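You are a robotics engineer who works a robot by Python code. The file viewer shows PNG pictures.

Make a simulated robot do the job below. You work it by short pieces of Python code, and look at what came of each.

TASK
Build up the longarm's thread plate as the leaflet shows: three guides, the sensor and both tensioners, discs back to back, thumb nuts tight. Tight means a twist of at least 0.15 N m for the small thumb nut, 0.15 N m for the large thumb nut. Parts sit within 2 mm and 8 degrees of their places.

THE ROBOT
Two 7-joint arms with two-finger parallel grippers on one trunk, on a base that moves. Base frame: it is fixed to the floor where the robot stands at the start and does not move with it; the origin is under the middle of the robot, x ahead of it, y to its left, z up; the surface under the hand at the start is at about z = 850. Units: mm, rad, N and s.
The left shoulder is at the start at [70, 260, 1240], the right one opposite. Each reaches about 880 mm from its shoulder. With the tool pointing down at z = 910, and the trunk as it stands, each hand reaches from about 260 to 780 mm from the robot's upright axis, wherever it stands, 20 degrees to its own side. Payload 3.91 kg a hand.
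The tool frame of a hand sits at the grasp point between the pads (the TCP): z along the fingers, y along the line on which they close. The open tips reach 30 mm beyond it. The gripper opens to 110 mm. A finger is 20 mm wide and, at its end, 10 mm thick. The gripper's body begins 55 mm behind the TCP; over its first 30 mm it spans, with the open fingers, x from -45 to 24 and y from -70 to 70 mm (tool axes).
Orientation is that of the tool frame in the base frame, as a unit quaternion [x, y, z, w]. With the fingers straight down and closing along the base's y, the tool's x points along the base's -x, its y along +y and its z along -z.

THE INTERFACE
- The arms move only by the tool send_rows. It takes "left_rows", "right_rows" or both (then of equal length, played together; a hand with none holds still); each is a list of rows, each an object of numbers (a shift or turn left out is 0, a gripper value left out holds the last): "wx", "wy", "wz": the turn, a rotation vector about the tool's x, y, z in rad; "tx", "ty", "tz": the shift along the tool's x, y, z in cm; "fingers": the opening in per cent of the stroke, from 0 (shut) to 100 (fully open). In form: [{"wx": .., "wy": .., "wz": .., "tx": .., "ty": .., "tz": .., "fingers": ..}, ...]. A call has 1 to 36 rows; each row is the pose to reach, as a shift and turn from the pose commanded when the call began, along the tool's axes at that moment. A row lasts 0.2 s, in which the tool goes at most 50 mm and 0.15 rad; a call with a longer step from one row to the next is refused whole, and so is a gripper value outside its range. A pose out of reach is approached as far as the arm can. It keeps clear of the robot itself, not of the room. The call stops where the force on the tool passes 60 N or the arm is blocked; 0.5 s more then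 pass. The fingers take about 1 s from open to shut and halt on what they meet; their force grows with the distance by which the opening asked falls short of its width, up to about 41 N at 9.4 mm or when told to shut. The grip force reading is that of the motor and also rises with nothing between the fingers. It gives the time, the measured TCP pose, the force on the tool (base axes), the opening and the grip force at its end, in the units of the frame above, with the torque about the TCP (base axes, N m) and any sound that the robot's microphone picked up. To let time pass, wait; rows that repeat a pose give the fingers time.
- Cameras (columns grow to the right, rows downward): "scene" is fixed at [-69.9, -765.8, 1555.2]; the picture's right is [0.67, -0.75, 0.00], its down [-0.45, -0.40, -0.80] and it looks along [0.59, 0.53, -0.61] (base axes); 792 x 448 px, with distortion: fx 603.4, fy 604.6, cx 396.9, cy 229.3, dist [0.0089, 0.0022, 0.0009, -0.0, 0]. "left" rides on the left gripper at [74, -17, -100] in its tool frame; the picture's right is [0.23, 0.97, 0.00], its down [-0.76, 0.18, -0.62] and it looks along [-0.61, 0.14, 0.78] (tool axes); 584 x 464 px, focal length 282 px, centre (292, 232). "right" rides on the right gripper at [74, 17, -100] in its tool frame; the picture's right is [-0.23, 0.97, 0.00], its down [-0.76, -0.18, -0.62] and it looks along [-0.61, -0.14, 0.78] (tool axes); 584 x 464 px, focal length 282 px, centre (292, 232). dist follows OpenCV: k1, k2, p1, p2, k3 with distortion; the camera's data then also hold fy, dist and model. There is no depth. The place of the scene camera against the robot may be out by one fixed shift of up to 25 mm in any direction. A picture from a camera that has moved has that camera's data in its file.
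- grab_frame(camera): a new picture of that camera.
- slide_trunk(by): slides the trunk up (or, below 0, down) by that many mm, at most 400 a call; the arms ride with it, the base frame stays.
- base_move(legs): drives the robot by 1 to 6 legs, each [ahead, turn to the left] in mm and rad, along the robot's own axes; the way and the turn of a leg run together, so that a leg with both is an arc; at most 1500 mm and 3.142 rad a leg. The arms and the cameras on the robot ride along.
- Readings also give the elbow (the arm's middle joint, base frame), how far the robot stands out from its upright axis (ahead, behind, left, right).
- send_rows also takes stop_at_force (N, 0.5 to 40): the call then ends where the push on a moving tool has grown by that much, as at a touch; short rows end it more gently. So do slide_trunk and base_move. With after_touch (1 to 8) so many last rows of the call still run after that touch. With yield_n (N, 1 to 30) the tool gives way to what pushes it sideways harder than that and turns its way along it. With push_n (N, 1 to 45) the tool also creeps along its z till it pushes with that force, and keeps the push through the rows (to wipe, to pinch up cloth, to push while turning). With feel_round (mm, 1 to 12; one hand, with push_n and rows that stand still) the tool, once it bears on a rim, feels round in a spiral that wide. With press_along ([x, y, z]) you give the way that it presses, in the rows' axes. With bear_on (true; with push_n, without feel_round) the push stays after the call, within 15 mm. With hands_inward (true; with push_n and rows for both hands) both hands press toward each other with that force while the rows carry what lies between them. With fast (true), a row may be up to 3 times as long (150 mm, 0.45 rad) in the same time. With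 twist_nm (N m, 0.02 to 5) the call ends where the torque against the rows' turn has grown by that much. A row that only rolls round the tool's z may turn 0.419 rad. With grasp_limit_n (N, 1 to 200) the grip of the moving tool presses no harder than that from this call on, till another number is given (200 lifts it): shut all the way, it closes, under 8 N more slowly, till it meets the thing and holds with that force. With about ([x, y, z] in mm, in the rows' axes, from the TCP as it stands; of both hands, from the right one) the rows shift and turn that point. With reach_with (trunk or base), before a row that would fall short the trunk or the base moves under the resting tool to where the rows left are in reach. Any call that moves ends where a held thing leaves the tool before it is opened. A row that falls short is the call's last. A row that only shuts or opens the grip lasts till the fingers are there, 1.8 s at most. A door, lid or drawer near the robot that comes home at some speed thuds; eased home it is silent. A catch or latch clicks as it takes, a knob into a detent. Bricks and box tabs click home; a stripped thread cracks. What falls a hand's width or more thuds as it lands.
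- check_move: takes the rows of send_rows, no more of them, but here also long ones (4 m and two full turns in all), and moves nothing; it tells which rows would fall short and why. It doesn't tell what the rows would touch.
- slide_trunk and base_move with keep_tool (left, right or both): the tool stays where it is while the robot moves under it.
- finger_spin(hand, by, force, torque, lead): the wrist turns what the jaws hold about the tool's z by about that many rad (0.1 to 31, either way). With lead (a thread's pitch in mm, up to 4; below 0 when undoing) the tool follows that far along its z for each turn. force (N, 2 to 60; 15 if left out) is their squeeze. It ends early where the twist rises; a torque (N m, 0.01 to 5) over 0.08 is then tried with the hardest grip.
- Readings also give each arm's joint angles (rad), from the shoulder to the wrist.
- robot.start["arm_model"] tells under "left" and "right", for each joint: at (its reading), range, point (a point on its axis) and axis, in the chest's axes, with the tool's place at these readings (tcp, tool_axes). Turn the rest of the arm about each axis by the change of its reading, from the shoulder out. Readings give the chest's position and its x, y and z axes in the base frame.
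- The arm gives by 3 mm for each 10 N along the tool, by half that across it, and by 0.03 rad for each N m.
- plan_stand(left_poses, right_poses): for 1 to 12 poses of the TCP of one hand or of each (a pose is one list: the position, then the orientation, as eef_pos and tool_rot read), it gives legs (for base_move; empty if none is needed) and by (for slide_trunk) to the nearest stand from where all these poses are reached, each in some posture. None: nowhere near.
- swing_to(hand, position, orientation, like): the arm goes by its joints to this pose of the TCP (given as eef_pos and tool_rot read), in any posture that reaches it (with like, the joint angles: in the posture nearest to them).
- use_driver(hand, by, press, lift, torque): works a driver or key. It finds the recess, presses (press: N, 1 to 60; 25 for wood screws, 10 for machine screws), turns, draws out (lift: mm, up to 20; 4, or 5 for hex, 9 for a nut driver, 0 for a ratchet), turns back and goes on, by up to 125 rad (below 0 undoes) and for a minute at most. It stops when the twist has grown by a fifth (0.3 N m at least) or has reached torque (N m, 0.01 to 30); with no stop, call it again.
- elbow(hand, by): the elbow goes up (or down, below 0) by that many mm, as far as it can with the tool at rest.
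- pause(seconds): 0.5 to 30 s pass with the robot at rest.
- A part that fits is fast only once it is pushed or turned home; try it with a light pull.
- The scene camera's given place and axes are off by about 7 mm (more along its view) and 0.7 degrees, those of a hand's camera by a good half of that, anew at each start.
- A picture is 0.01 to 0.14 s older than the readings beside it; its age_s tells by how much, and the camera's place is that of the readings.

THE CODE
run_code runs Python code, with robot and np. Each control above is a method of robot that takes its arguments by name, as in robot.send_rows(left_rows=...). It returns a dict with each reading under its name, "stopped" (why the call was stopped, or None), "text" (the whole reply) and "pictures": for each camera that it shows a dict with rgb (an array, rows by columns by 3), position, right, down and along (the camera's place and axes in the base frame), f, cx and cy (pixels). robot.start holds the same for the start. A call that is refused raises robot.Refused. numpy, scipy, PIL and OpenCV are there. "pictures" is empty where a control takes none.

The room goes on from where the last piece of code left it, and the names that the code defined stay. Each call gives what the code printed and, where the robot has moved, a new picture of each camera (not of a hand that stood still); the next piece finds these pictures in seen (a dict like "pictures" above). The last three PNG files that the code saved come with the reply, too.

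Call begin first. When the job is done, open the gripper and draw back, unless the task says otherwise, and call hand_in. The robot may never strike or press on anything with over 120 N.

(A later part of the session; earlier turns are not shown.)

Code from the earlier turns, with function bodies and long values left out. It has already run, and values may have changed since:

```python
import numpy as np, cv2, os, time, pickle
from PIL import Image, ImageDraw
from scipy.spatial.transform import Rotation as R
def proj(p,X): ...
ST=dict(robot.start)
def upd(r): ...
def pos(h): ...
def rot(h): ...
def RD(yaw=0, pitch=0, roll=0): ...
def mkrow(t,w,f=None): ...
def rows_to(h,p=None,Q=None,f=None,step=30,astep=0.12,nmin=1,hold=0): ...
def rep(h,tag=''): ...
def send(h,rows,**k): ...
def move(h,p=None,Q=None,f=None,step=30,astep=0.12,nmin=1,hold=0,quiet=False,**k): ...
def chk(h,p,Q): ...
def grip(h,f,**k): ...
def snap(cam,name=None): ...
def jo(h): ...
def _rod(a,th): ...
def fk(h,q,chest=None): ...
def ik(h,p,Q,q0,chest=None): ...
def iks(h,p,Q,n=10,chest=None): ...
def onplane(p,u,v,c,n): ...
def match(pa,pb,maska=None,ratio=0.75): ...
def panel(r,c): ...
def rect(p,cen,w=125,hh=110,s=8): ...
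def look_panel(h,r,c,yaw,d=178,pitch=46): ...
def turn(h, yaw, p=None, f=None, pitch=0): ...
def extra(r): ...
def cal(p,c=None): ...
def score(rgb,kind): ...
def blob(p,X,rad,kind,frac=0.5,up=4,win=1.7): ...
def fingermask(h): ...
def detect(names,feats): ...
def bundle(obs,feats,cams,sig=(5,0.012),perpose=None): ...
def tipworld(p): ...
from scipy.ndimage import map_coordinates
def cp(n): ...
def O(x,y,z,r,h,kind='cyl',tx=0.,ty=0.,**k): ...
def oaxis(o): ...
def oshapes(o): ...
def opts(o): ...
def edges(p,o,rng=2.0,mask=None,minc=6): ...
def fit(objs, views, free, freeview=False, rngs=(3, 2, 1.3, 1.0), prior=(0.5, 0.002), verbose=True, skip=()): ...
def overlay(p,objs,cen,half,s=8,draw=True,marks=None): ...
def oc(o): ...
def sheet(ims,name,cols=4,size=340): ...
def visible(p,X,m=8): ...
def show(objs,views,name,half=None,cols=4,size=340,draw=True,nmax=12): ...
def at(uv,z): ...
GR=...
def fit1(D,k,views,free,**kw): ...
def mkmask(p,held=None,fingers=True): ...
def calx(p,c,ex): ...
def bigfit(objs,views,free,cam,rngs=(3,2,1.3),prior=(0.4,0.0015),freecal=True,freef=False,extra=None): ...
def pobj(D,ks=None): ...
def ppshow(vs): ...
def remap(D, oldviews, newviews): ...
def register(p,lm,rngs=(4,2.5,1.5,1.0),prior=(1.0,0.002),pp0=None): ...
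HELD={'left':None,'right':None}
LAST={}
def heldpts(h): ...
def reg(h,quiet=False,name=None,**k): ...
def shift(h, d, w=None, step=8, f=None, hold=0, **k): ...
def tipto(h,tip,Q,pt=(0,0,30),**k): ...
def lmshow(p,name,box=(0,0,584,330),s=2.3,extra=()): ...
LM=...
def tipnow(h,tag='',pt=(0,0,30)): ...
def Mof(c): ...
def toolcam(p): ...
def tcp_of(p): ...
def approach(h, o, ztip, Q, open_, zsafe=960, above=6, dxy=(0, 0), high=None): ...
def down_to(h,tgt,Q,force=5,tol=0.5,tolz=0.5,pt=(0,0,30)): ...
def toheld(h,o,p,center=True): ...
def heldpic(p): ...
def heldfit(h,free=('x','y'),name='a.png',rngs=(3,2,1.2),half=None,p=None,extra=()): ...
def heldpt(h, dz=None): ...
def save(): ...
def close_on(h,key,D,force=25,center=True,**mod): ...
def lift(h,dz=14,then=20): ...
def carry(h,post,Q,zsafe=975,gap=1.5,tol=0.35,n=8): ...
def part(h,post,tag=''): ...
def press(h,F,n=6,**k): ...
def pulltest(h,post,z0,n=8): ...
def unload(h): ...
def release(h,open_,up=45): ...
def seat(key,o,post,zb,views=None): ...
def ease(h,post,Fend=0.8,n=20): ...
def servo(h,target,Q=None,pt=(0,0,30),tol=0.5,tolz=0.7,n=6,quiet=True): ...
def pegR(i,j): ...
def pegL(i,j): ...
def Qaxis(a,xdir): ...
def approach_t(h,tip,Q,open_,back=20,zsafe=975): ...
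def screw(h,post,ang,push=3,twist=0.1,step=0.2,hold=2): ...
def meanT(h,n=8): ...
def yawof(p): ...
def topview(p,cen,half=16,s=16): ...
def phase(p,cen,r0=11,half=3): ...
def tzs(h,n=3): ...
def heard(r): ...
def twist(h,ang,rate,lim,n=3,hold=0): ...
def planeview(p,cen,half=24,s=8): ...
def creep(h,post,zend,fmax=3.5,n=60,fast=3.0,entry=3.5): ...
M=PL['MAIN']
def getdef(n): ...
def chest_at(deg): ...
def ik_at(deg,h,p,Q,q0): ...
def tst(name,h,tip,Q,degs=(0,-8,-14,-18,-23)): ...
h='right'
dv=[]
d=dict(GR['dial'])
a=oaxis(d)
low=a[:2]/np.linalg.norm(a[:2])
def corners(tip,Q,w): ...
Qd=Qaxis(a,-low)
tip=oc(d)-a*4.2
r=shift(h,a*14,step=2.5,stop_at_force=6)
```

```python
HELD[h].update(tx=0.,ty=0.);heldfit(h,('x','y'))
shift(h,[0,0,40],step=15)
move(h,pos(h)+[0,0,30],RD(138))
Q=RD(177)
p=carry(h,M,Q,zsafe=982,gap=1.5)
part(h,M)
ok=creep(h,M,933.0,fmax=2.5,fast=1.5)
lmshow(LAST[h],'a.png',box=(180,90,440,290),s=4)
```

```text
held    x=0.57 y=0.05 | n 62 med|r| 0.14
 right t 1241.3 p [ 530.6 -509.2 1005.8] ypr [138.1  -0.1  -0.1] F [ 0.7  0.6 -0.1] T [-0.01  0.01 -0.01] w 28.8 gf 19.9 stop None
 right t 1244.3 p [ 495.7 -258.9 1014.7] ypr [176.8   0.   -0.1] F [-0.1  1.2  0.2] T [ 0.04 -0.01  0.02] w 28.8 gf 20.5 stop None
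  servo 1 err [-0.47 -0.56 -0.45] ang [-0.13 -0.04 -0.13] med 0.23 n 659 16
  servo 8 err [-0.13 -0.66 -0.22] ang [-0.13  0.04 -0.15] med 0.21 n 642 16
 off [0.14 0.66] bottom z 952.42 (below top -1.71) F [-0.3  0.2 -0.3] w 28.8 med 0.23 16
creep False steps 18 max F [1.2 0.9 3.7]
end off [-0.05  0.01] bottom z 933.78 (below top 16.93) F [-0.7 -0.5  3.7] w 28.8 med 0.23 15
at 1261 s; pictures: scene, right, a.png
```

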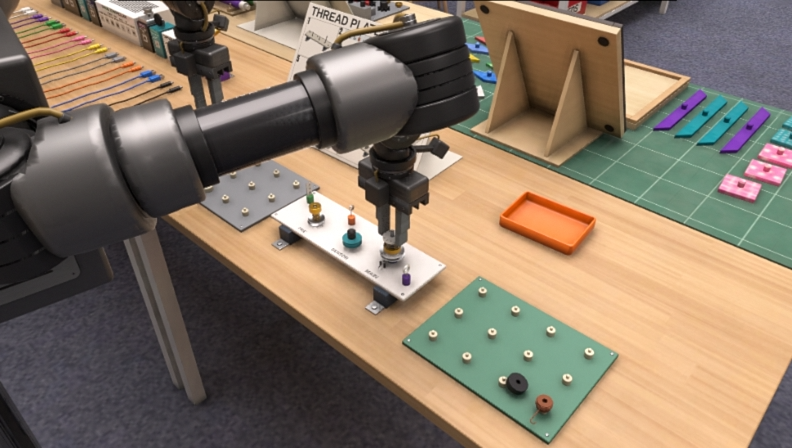

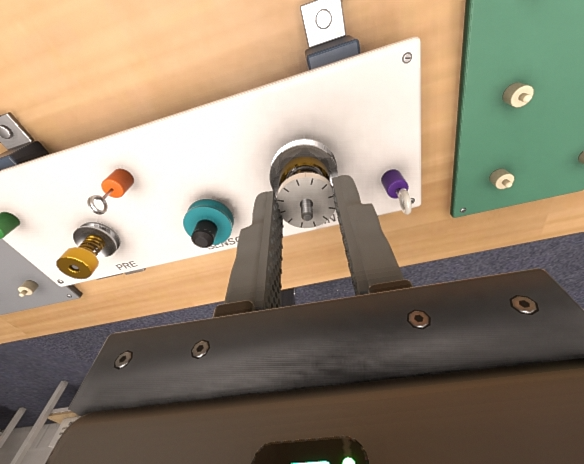

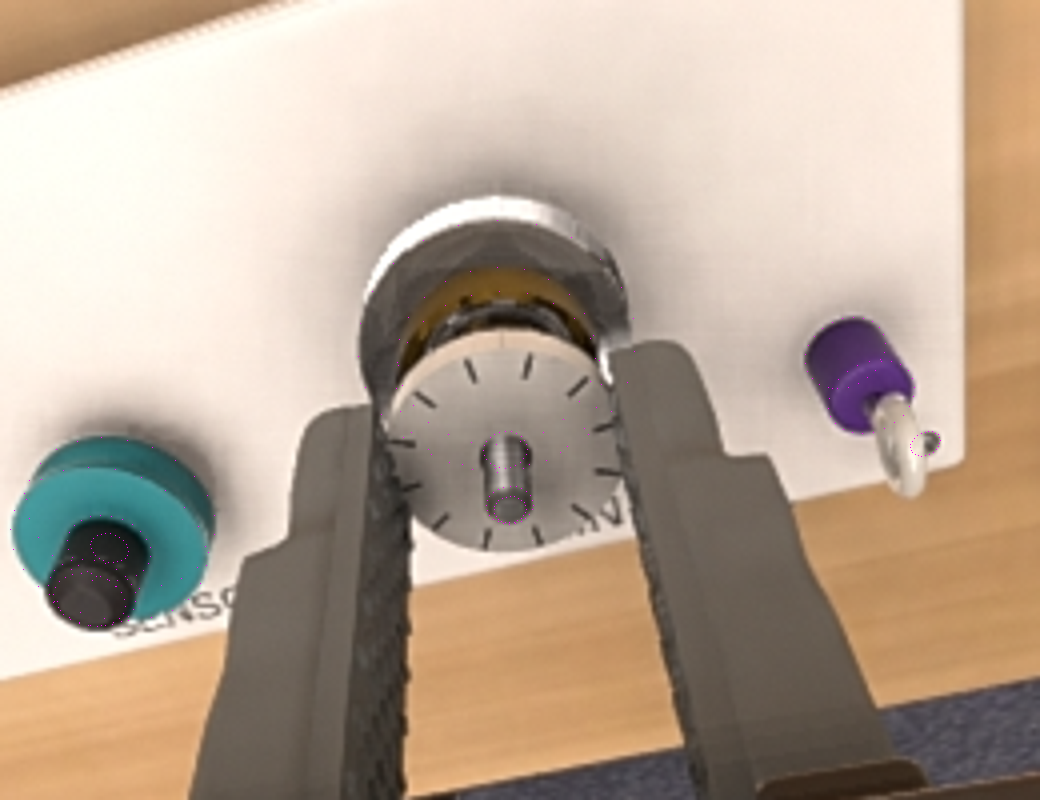

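```python
shift(h,[0,0,1.0],step=1.5,hold=1)
release(h,44,40)
LM['MAIN']=dict(M,h=M['z']-941)
pa=reg(h)
turn(h,180,[470,-400,1010],f=44);pb=reg(h)
d2=O(M['x'],M['y'],938.6,16,5.05)
fit({'d':d2},[pa,pb],{'d':['x','y','z','tx','ty']},rngs=(2,1.3,1))
sheet([overlay(v,[d2],oc(d2)-[0,0,14],36,draw=dr) for v in(pa,pb) for dr in(True,)],'a.png',2,550)
LM['dial']=d2;LM.pop('cup',None);LM.pop('ldisc2',None);save()
o=GR['bnut'];nv=[]
for yaw,xy in((180,(440,-540)),(135,(425,-535)),(225,(440,-560)),(290,(470,-560))):
    turn(h,yaw,[xy[0],xy[1],945],f=44) if nv else (turn(h,yaw,[xy[0],xy[1],1010],f=44),turn(h,yaw,[xy[0],xy[1],945],f=44));nv.append(reg(h))
sheet([overlay(v,[o],oc(o)-[0,0,5],30,draw=False) for v in nv],'b.png',2,560)
```

```text
reg tip [ 497.05 -258.68  975.2 ] corr [ 0.41 -1.24 -0.2 ] tilt [-0.04  0.05] med 0.25 n 747 20
 right t 1266.2 p [ 472.5 -401.6 1007. ] ypr [179.9  -0.1  -0.1] F [-0.1  0.6  0.4] T [-0.01  0.02  0.01] w 43.9 gf 0.0 stop None
reg tip [ 472.28 -402.93  976.94] corr [-0.28 -1.39 -0.06] tilt [0.18 0.17] med 0.19 n 779 18
d       x=496.13 y=-259.33 z=938.72 tx=-0.013 ty=-0.019 | n 117 med|r| 0.21
 right t 1267.8 p [ 441.2 -539.4 1011.3] ypr [-179.8   -0.     0. ] F [-0.5  1.  -0.1] T [-0.03 -0.01  0.02] w 43.9 gf 0.1 stop None
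 right t 1268.9 p [ 438.3 -542.3  946.4] ypr [179.8   0.1   0. ] F [ 0.7  0.  -0.1] T [ 0.04  0.02 -0.01] w 43.9 gf 0.0 stop None
reg tip [ 438.34 -542.42  916.49] corr [ 0.1  -0.12  0.09] tilt [-0.13 -0.06] med 0.16 n 469 11
 right t 1270.5 p [ 425.7 -533.1  945.3] ypr [134.8  -0.2   0.3] F [-0.6 -0.1 -0.1] T [ 0.02 -0.02  0.02] w 43.9 gf 0.0 stop None
reg tip [ 425.02 -534.42  915.13] corr [-0.67 -1.13 -0.17] tilt [-0.03 -0.42] med 0.20 n 476 11
 right t 1273.4 p [ 439.7 -558.8  945.2] ypr [-134.5   -0.1    0. ] F [-0.2  0.6 -0.1] T [-0.02 -0.05  0.01] w 43.9 gf 0.0 stop None
reg tip [ 439.22 -559.38  915.64] corr [-0.53 -0.6   0.44] tilt [0.03 0.14] med 0.18 n 405 8
 right t 1275.7 p [ 470.6 -560.4  946.9] ypr [-70.1  -0.2  -0.3] F [ 0.4  0.6 -0.4] T [-0.02  0.   -0.01] w 43.9 gf 0.1 stop None
reg tip [ 469.88 -561.37  915.92] corr [-0.54 -1.02 -0.98] tilt [-0.28  0.08] med 0.17 n 319 7
at 1276 s; pictures: scene, right, a.png, b.png
```

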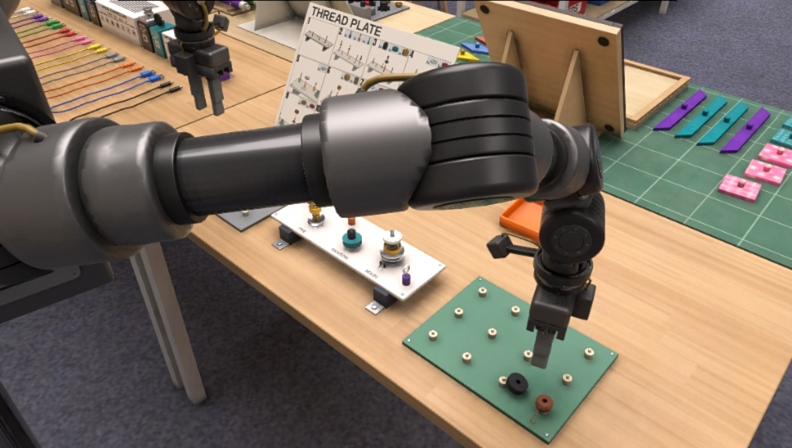

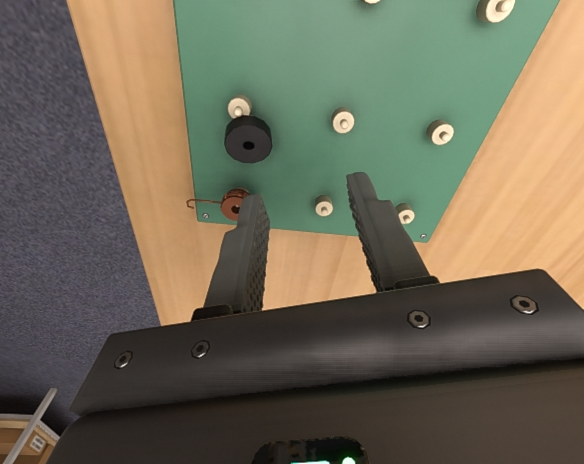

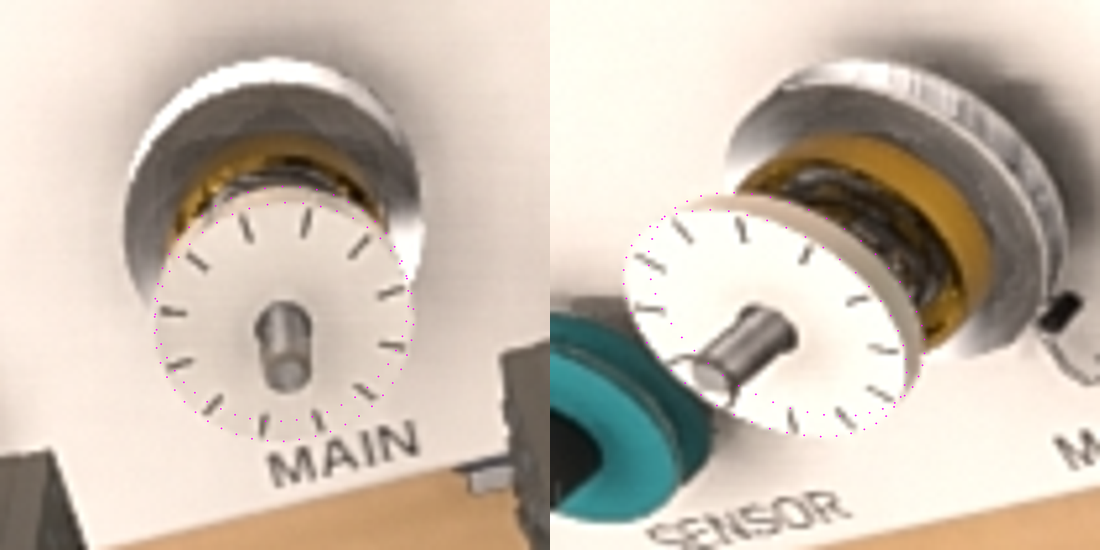

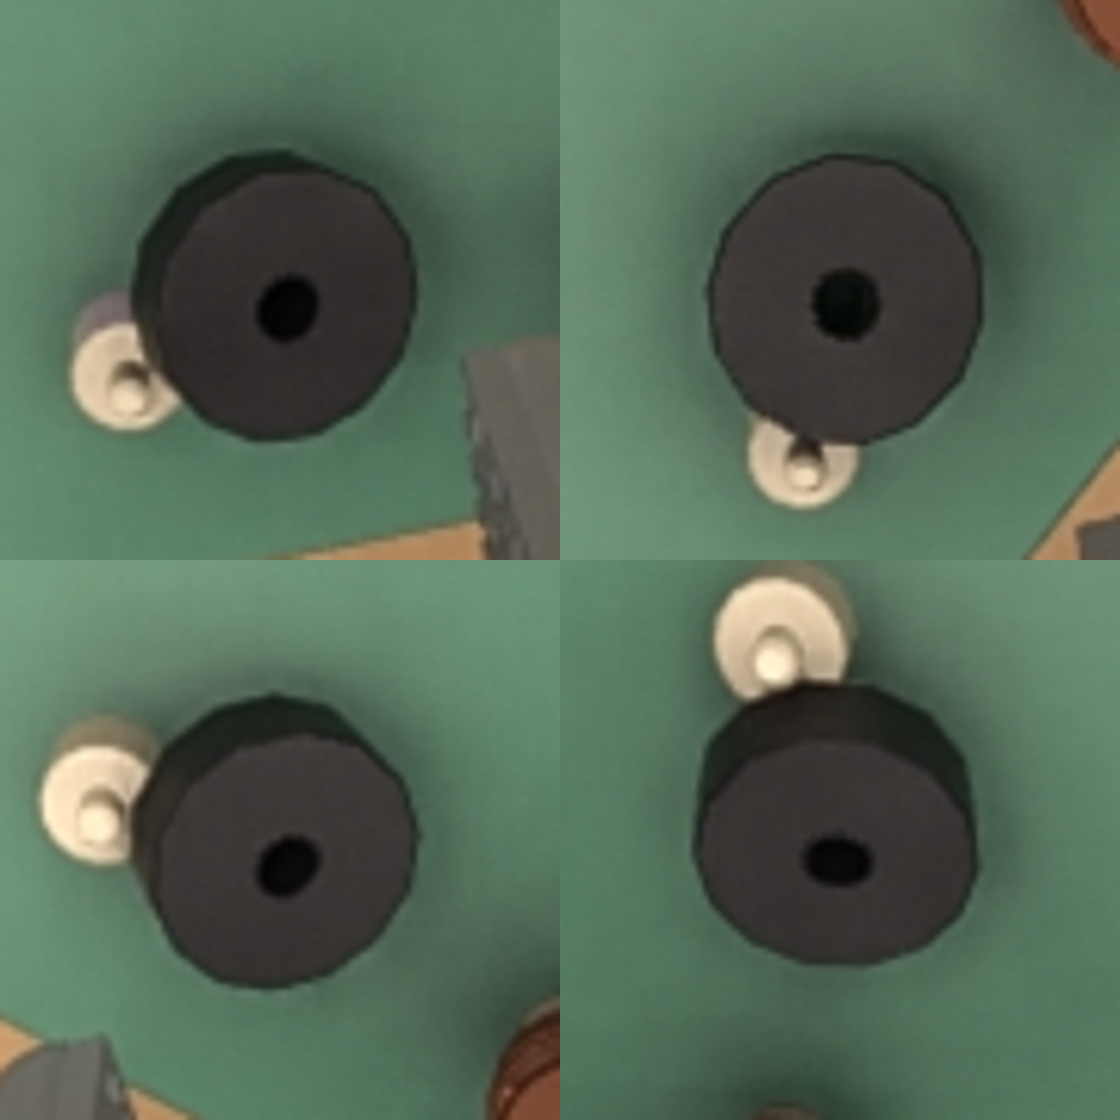

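```python
n_=dict(GR['bnut']);n_['rh']=3.3
fit({'n':n_},nv,{'n':['x','y','z','r','h','tx','ty','rh']},rngs=(1.5,1.2,1))
a=oaxis(n_);low=a[:2]/np.linalg.norm(a[:2]);print(a,np.degrees(np.arccos(a[2])),np.degrees(np.arctan2(low[1],low[0])))
print('lowest z of head',n_['z']-n_['r']*np.linalg.norm(a[:2])-n_['h']*a[2])
def bright(im): return Image.fromarray((255*(np.asarray(im)/255.)**0.55).astype(np.uint8))
sheet([bright(overlay(v,[n_],oc(n_)-[0,0,5],22)) for v in nv],'a.png',2,500)
Qn=Qaxis(a,low)
for dep in(6,7,8): print(dep,corners(oc(n_)-a*dep,Qn,42)[:,2].min())
print(corners(oc(n_)-a*7,Qn,42));tst('n','right',oc(n_)-a*7,Qn,degs=(-13,));print(jo(h),LM['brown'])
```

```text
n       x=433.96 y=-552.02 z=873.55 r=14.77 h=9.49 tx=0.126 ty=-0.303 rh=3.50 | n 326 med|r| 0.15
[ 0.13 -0.3   0.94] 19.16600260389547 -67.50738116494401
lowest z of head 859.7379908761588
6 864.5953333193311
7 863.650761976904
8 862.7061906344769
[[ 448.87 -533.13  870.22]
 [ 458.11 -529.31  870.22]
 [ 410.07 -549.2   870.22]
 [ 400.83 -553.03  870.22]
 [ 456.1  -550.59  863.65]
 [ 465.34 -546.76  863.65]
 [ 417.29 -566.66  863.65]
 [ 408.05 -570.48  863.65]]
n -13: e0.0 m0.22 [ 1.54  0.71 -2.07  0.96 -1.24  0.59 -0.35]
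[ 1.86  0.67 -2.44  1.34 -0.94  0.37 -3.02] {'x': 426.70749439089406, 'y': -597.1368536054564, 'z': 879.2125810707431, 'r': 10.657888618164497, 'h': 10.585669708072258, 'kind': 'cyl', 'tx': 0.0, 'ty': 0.0}
at 1276 s; pictures: a.png
```

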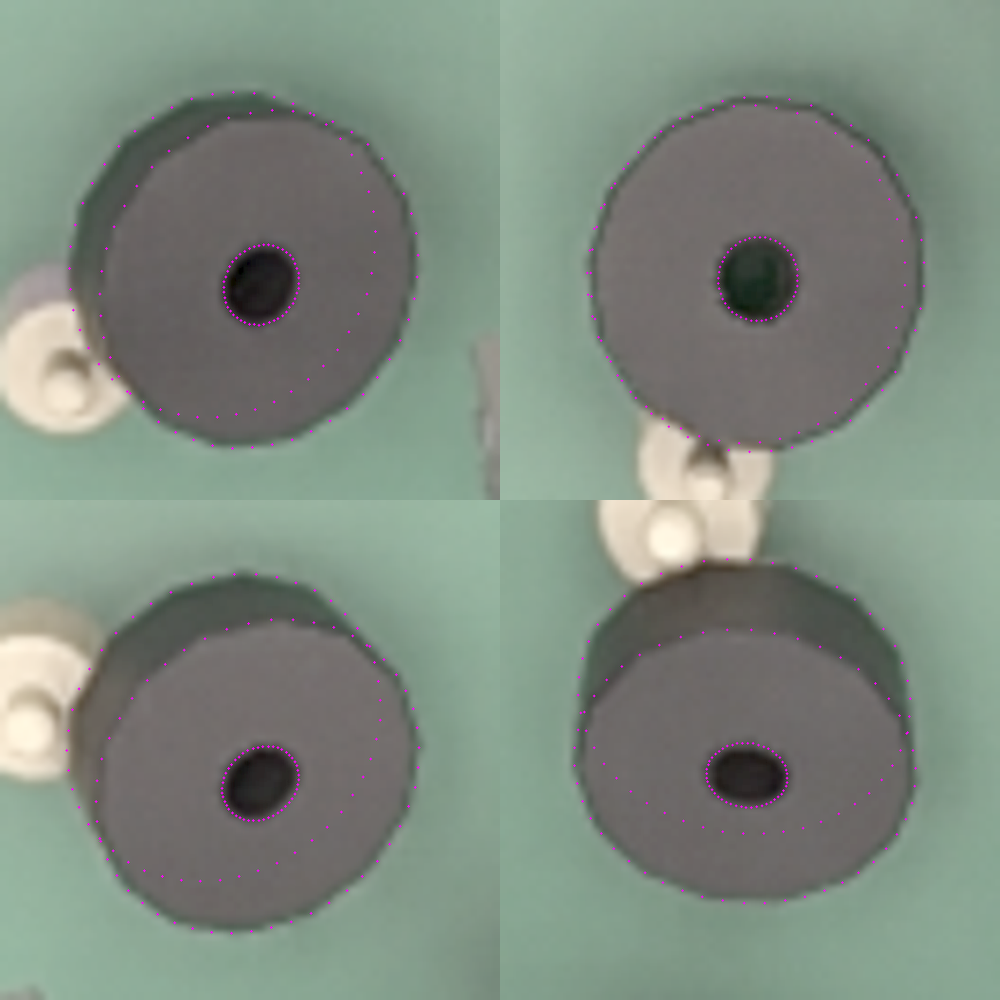

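```python
v=cp(nv[1]);img=v['rgb'].astype(float)
e1=Qn.apply([1,0,0]);e2=Qn.apply([0,1,0])
th=np.linspace(0,2*np.pi,360,endpoint=False);rr=np.arange(13,17,0.05)
X=oc(n_)+ (np.cos(th)[:,None,None]*e1+np.sin(th)[:,None,None]*e2)*rr[None,:,None]
uv=proj(v,X.reshape(-1,3))
I=map_coordinates(img[...,1],[uv[:,1],uv[:,0]],order=3).reshape(360,-1)
thr=(I[:,:8].mean(1)+I[:,-8:].mean(1))/2
rad=np.array([rr[np.argmax(I[i]>thr[i])] for i in range(360)])
F_=np.fft.rfft(rad-rad.mean())/180
for k in range(10,25): print(k,round(abs(F_[k]),3),end=' | ')
k=10+np.argmax(abs(F_[10:25]));ph=-np.angle(F_[k])/k
print('\nk',k,'vertex at',np.degrees(ph),'mean r',rad.mean())
```

```text
10 0.077 | 11 0.122 | 12 0.097 | 13 0.07 | 14 0.183 | 15 0.034 | 16 0.086 | 17 0.047 | 18 0.085 | 19 0.06 | 20 0.043 | 21 0.069 | 22 0.024 | 23 0.062 | 24 0.022 | 
k 14 vertex at 8.026677743221557 mean r 15.031944444444472
at 1276 s; pictures: none, as the robot has not moved
```

```python
ims=[]
for vv in nv[:3]:
    v=cp(vv);g=np.linspace(-20,20,500);A,B=np.meshgrid(g,-g)
    X=oc(n_)+B[...,None]*e1+A[...,None]*e2
    uv=proj(v,X.reshape(-1,3))
    im=np.stack([map_coordinates(v['rgb'][...,c].astype(float),[uv[:,1],uv[:,0]],order=3) for c in range(3)],-1).reshape(500,500,3)
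    im=Image.fromarray((255*(np.clip(im,0,255)/255)**0.55).astype(np.uint8));dr=ImageDraw.Draw(im)
    for j in range(14):
        t=ph+j*2*np.pi/14;x=250+np.sin(t)*16.2*12.5;y=250-np.cos(t)*16.2*12.5;dr.ellipse([x-2,y-2,x+2,y+2],fill=(255,0,0))
    ims.append(im)
sheet(ims,'a.png',3,500)
```

```text
at 1276 s; pictures: a.png
```

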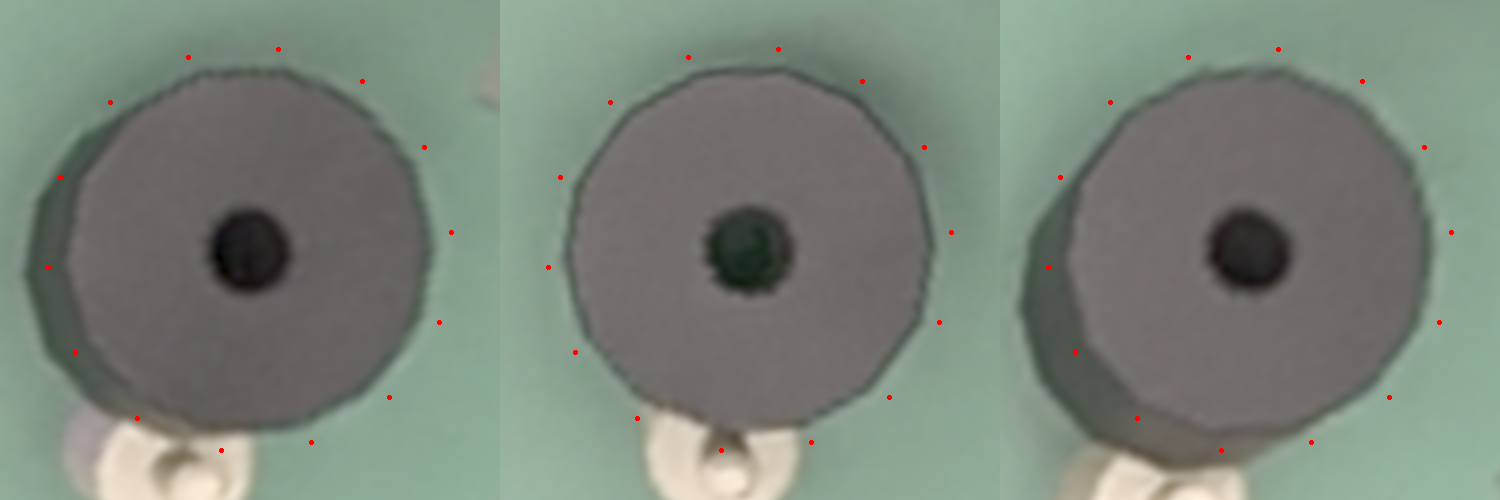

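```python
GR['bnut']=n_;LM['bnut']=dict(n_)
Qn2=Qn*R.from_rotvec([0,0,np.radians(10)]);tip=oc(n_)-a*7.8
print(corners(tip,Qn2,42)[:,2].min())
turn(h,200,[450,-555,950],f=42)
p=approach_t(h,tip,Qn2,42,back=20,zsafe=920)
p=down_to(h,tip,Qn2,tol=0.35)
lmshow(LAST[h],'a.png',box=(150,50,470,300),s=3.5);print(jo(h))
```

```text
861.1776788737358
 right t 1278.5 p [ 448.7 -556.2  948.2] ypr [-160.4   -0.1    0.2] F [-1.2  0.1  0.7] T [-0.01  0.    0.  ] w 41.8 gf 0.0 stop None
 right t 1281.6 p [ 435.  -554.8  949.7] ypr [101.9   0.   -0.4] F [ 0.3 -0.6  0.8] T [-0.02  0.04 -0.01] w 41.8 gf 0.1 stop None
 right t 1283.8 p [ 441.6 -566.1  917.5] ypr [101.8  19.    3.5] F [-0.2 -0.1 -0.2] T [0. 0. 0.] w 41.8 gf 0.0 stop None
  servo 2 err [-0.11 -0.17 -0.36] ang [-0.25  0.19  0.19] med 0.22 n 490 11
  servo 4 err [-0.05 -0.58 -0.23] ang [-0.24  0.18  0.18] med 0.20 n 449 11
[ 1.56  0.72 -2.11  1.   -1.2   0.6  -0.14]
at 1289 s; pictures: scene, right, a.png
```

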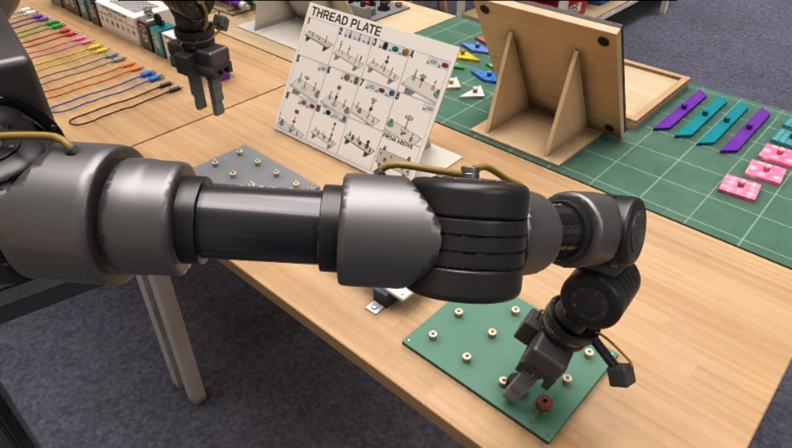

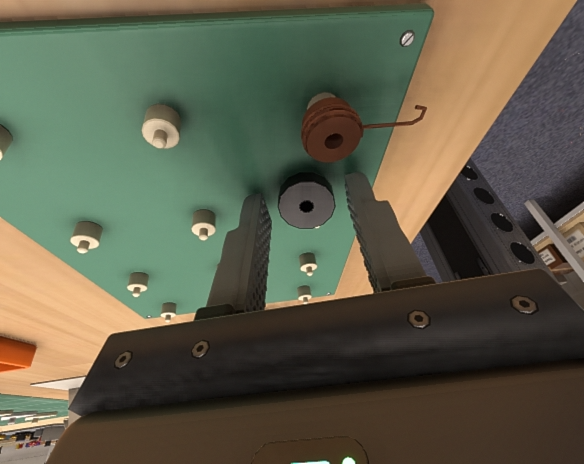

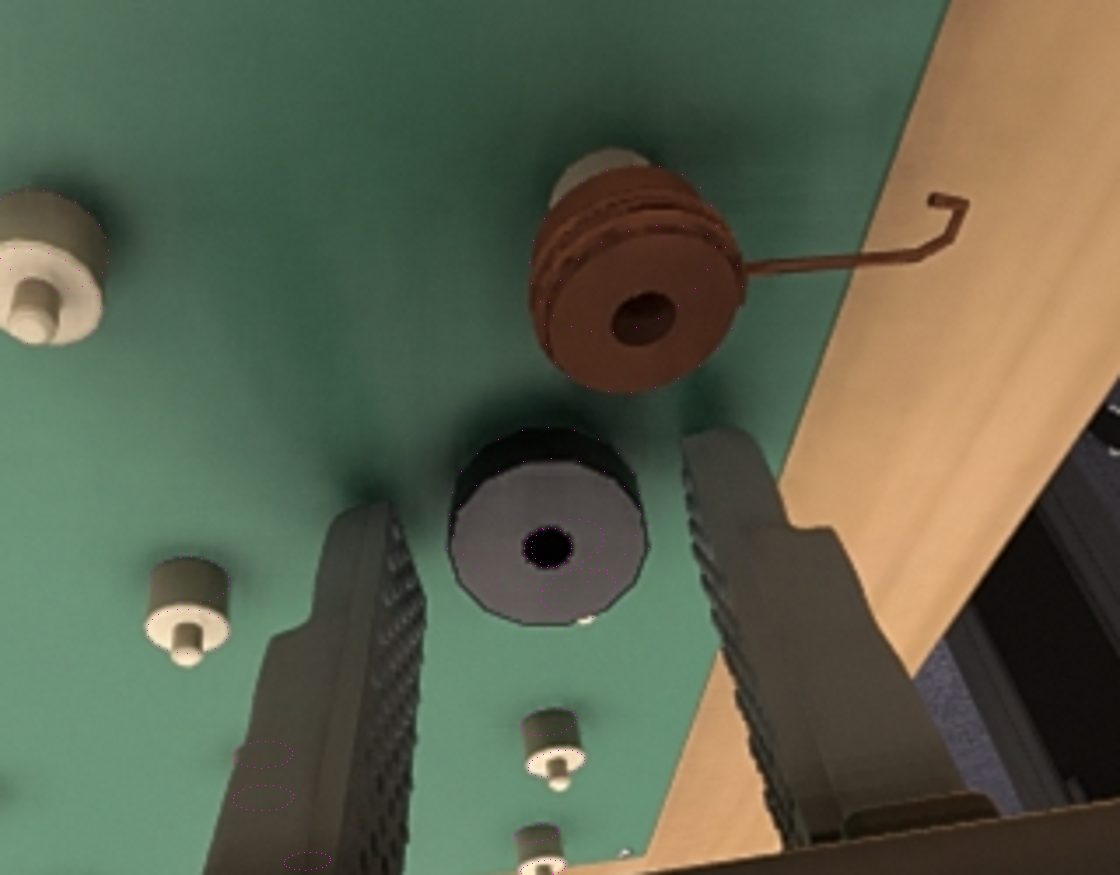

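```python
close_on(h,'bnut',GR,28)
r=shift(h,a*12,step=2.5,stop_at_force=6);rep(h,'lifted');extra(r)
if not r['stopped']: shift(h,[0,0,45],step=8)
HELD[h].update(tx=0.,ty=0.)
heldfit(h,('x','y','tx','ty'));print(HELD[h])
```

```text
closed right t 1290.0 p [ 436.5 -557.4  895.2] ypr [101.8  19.    3.3] F [ 0.  -0.1 -0.1] T [ 0.    0.   -0.03] w 28.8 gf 25.8 stop None
reg tip [ 433.21 -549.27  867.01] corr [ 0.4  -1.07  0.12] tilt [-7.01 17.63] med 0.20 n 378 10
held as grasped {'x': np.float64(-0.55), 'y': np.float64(0.23), 'z': np.float64(-22.89), 'tx': np.float64(0.0), 'ty': np.float64(-0.0)}
lifted right t 1291.4 p [ 439.7 -561.7  905.5] ypr [101.8  19.2   3.5] F [-0.4  0.1 -0.9] T [-0.02  0.   -0.03] w 28.8 gf 25.7 stop None
held    x=0.18 y=-0.01 tx=-0.022 ty=0.017 | n 65 med|r| 0.22
{'x': 0.17612600808232928, 'y': -0.013015776934211585, 'z': np.float64(-22.891895538001975), 'r': 14.76632519595813, 'h': 9.485737975306584, 'kind': 'cyl', 'tx': -0.022239616028191685, 'ty': 0.016733197394018365, 'rh': 3.5036525647760928}
at 1293 s; pictures: scene, right, a.png
```

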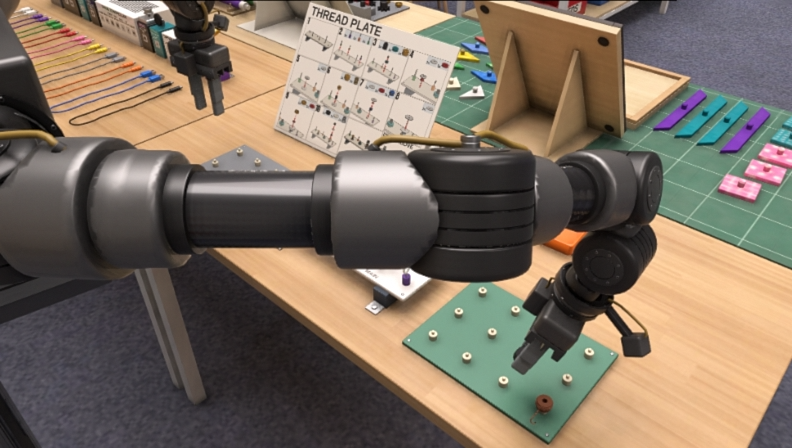

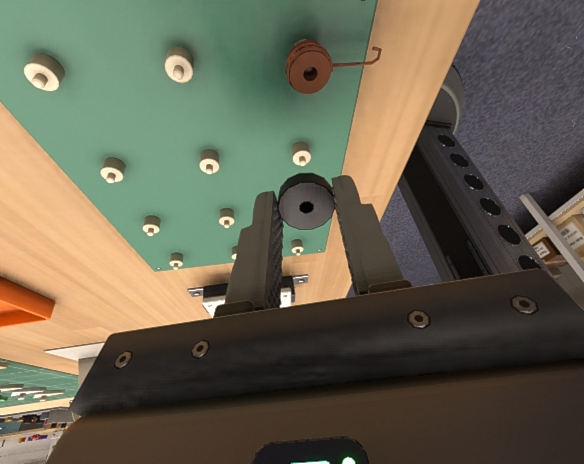

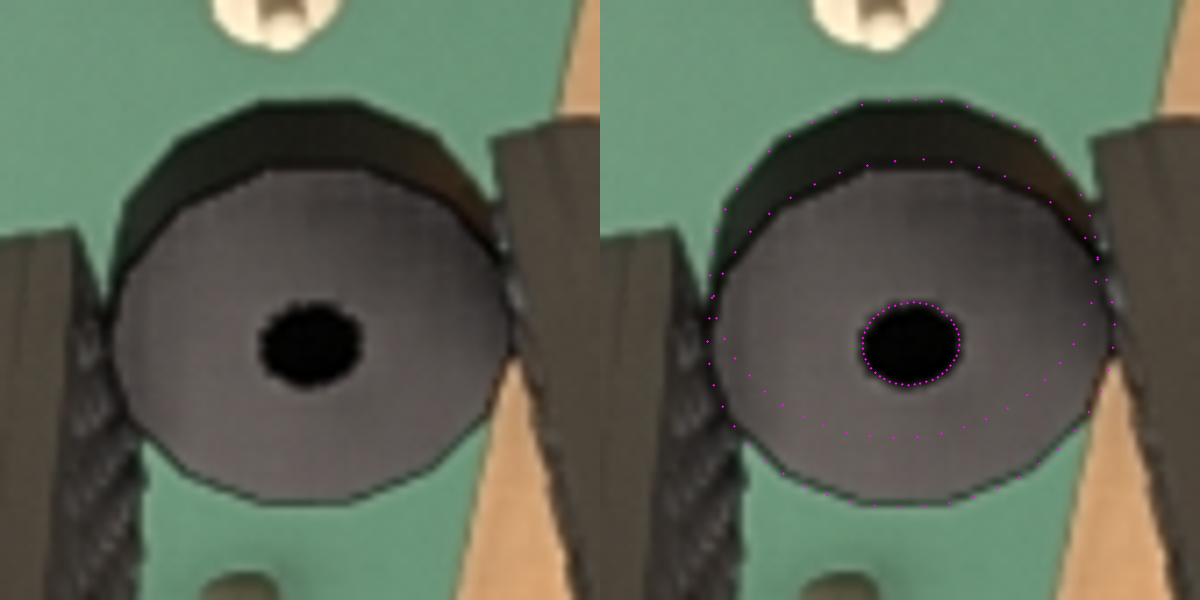

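```python
HELD[h].update(tx=0.,ty=0.);heldfit(h,('x','y'))
HEAD=dict(HELD[h]);HELD[h].update(h=14.2)
shift(h,[0,0,40],step=15)
move(h,pos(h)+[0,20,40],RD(102))
turn(h,200,[470,-400,1025])
q0=jo(h).copy();q0[6]=-2.6
for yw in(285,295,305): print(yw,ik(h,np.array([M['x'],M['y'],985.]),RD(yw),q0))
```

```text
held    x=0.28 y=-0.06 | n 66 med|r| 0.28
 right t 1295.3 p [ 437.2 -541.7 1031.1] ypr [102.2  -0.1   0.1] F [ 1.1 -0.4 -0.7] T [-0.05 -0.02  0.02] w 28.8 gf 25.2 stop None
 right t 1298.5 p [ 468.6 -397.8 1025.1] ypr [-160.3   -0.2   -0.1] F [ 0.7 -0.1 -1.1] T [-0.02 -0.02  0.01] w 28.8 gf 25.5 stop None
285 (array([ 1.82,  0.27, -2.06,  1.66, -1.14,  0.21, -2.26]), np.float64(2.2737367544323206e-13), np.float64(0.32981979096983105))
295 (array([ 1.83,  0.27, -2.08,  1.66, -1.12,  0.22, -2.42]), np.float64(2.3437142008433856e-13), np.float64(0.34881152179549235))
305 (array([ 1.85,  0.26, -2.1 ,  1.67, -1.09,  0.23, -2.59]), np.float64(3.06111178766429e-13), np.float64(0.3749926511375339))
at 1298 s; pictures: scene, right, a.png
```

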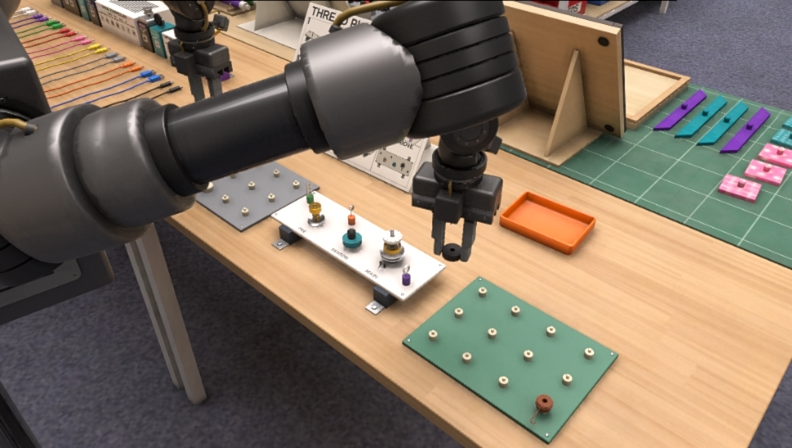

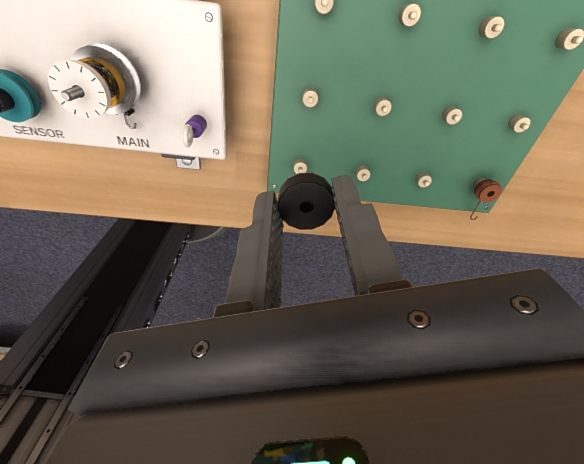

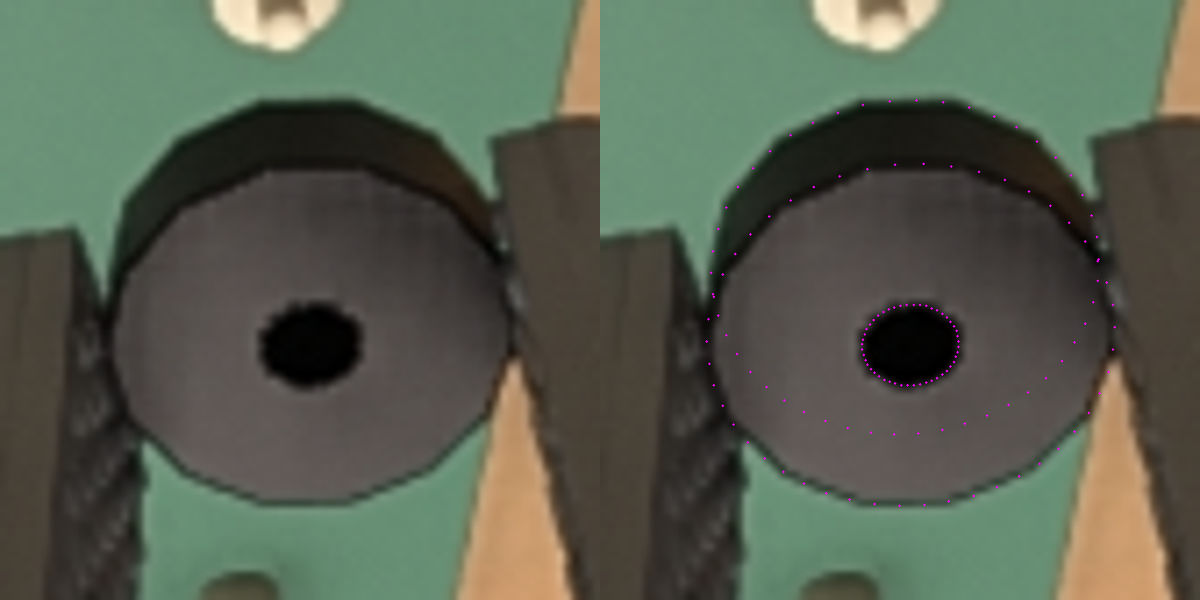

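```python
HELD[h].update(x=0.1,y=0.0)
Q=RD(305)
p=carry(h,M,Q,zsafe=988,gap=2.0)
part(h,M);print(jo(h))
ok=creep(h,M,939.5,entry=12,fmax=2.5)
lmshow(LAST[h],'a.png',box=(120,40,480,320),s=3)
```

```text
right t 1301.8 p [ 497.1 -260.4 1014.4] ypr [-54.7   0.2  -0.4] F [-0.3 -0.2 -0.4] T [-0.02 -0.02  0.01] w 28.8 gf 25.7 stop None
  servo 2 err [ 0.55  0.1  -0.36] ang [-0.38 -0.22  0.18] med 0.18 n 314 10
  servo 6 err [ 0.16  0.28 -0.12] ang [-0.33 -0.16  0.16] med 0.19 n 317 10
 off [-0.16 -0.27] bottom z 952.84 (below top -2.12) F [ 0.4 -0.3  0. ] w 28.8 med 0.19 10
[ 1.92  0.22 -2.23  1.68 -0.95  0.29 -2.54]
creep False steps 15 max F [2.3 1.5 5.2]
end off [ 0.13 -0.16] bottom z 941.23 (below top 9.48) F [0.2 1.4 5.2] w 28.8 med 0.21 10
at 1314 s; pictures: scene, right, a.png
```

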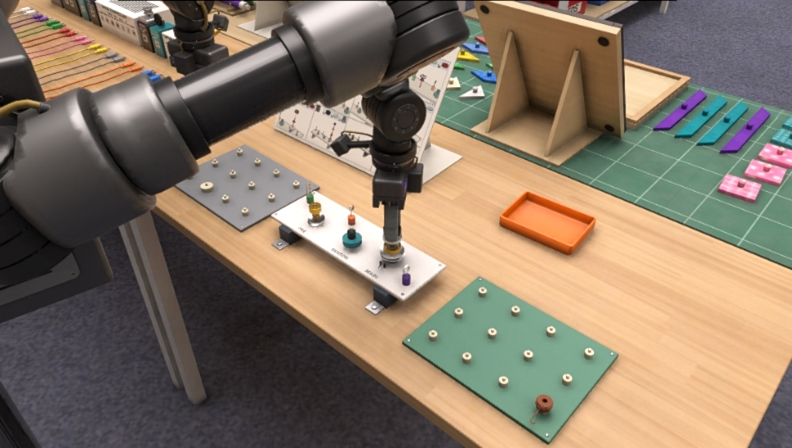

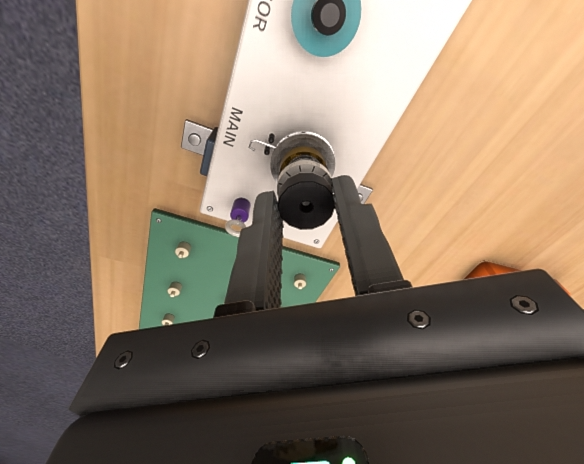

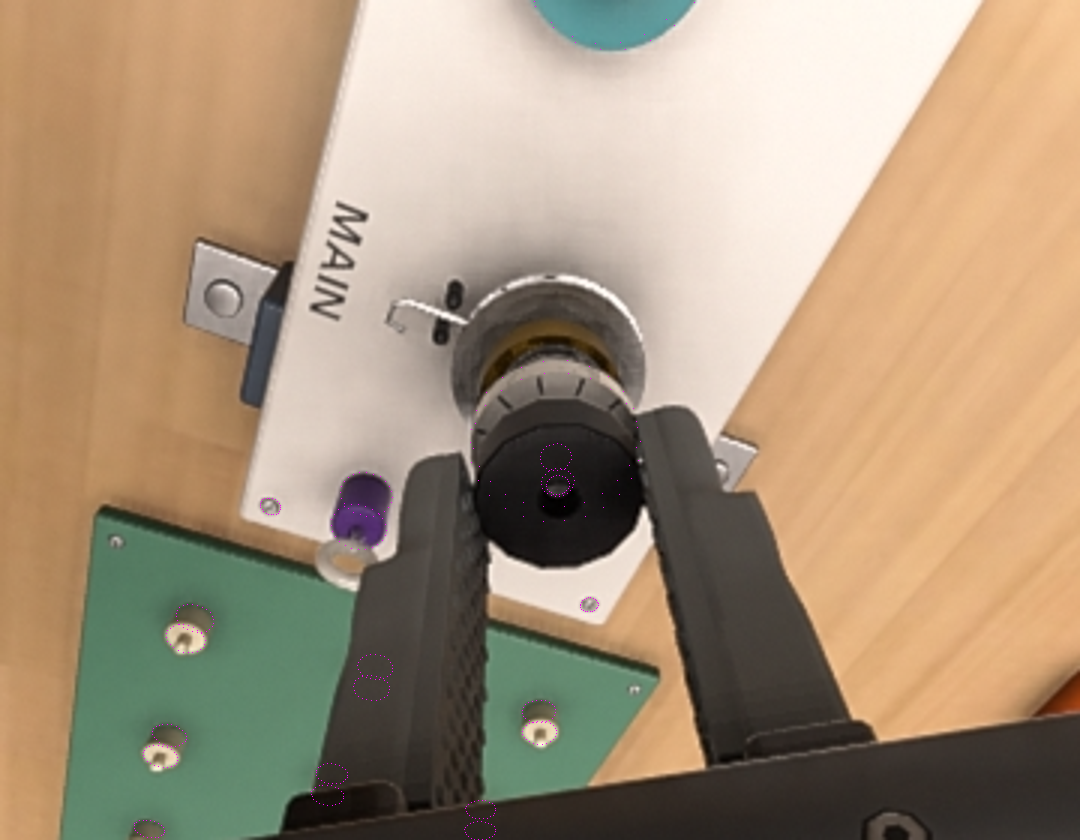

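```python
for i in range(4):
    if jo(h)[6]+1.35>2.95: break
    r,b=screw(h,M,1.35)
    if r['stopped']: break
    F=np.array(ST[h+'_wrist_force']);e=np.array([M['x'],M['y']])-b[:2]
    if np.hypot(*F[:2])>3: shift(h,[*(0.12*F[:2]),0],step=1,hold=1);part(h,M,'  eased')
print(jo(h))
```

```text
turned 1.35 off [-0.44 -0.16] bottom z 940.90 (below top 9.82) F [-1.3  0.   3.4] w 28.8 med 0.19 12
     T [0.12, 0.04, -0.01] q7 -1.269
turned 1.35 off [-0.64  0.38] bottom z 940.10 (below top 10.61) F [-1.6  2.2  2.6] w 28.8 med 0.19 13
     T [-0.05, 0.05, 0.02] q7 0.026
turned 1.35 off [0.14 0.35] bottom z 939.93 (below top 10.78) F [-0.2  2.7  2.5] w 28.7 med 0.17 4
     T [0.09, -0.02, 0.0] q7 1.33
turned 1.35 off [0.17 0.03] bottom z 939.69 (below top 11.02) F [0.7 0.2 3.4] w 28.7 med 0.21 15
     T [0.02, -0.02, -0.03] q7 2.679
[ 1.58  0.32 -1.66  1.57 -1.48  0.01  2.68]
at 1322 s; pictures: scene, right
```

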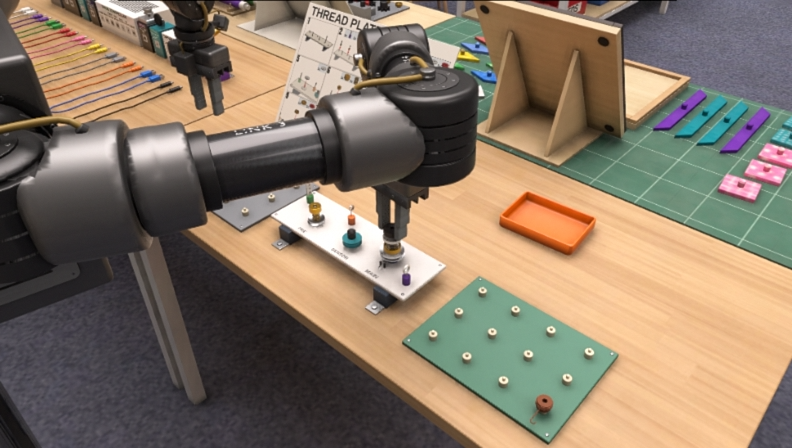

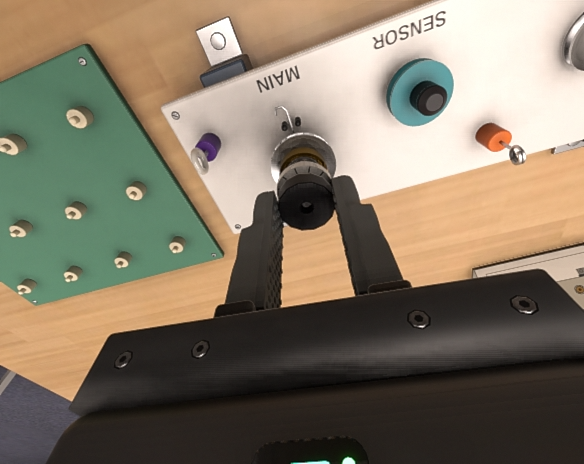

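```python
r=send(h,[mkrow([0,0,0],[0,0,0],42)]*2);extra(r);HELD[h]=None
shift(h,[0,0,22],step=6,stop_at_force=6)
LM.pop('MAIN',None);LM.pop('dial',None)
p=reg(h);nA=p
turn(h,200,[M['x'],M['y'],1000],f=42);nB=reg(h)
nn_=O(M['x'],M['y'],954,14.77,9.49,rh=3.5)
fit({'n':nn_},[nA,nB],{'n':['x','y','z','tx','ty']},rngs=(2,1.3,1))
sheet([bright(overlay(v,[nn_],oc(nn_)-[0,0,14],34)) for v in(nA,nB)],'a.png',2,550)
```

```text
reg tip [ 496.48 -259.11  968.14] corr [ 0.54  0.27 -1.16] tilt [-0.21  0.22] med 0.20 n 645 15
 right t 1330.9 p [ 496.4 -258.2  997.3] ypr [-159.7   -0.1    0.1] F [ 0.1  0.  -0.3] T [ 0.04 -0.04 -0.01] w 42.6 gf 0.0 stop None
reg tip [ 496.   -258.63  968.25] corr [-0.47 -0.38  0.95] tilt [ 0.17 -0.04] med 0.22 n 528 12
n       x=496.02 y=-259.12 z=955.18 tx=-0.007 ty=-0.002 | n 163 med|r| 0.29
at 1331 s; pictures: scene, right, a.png
```

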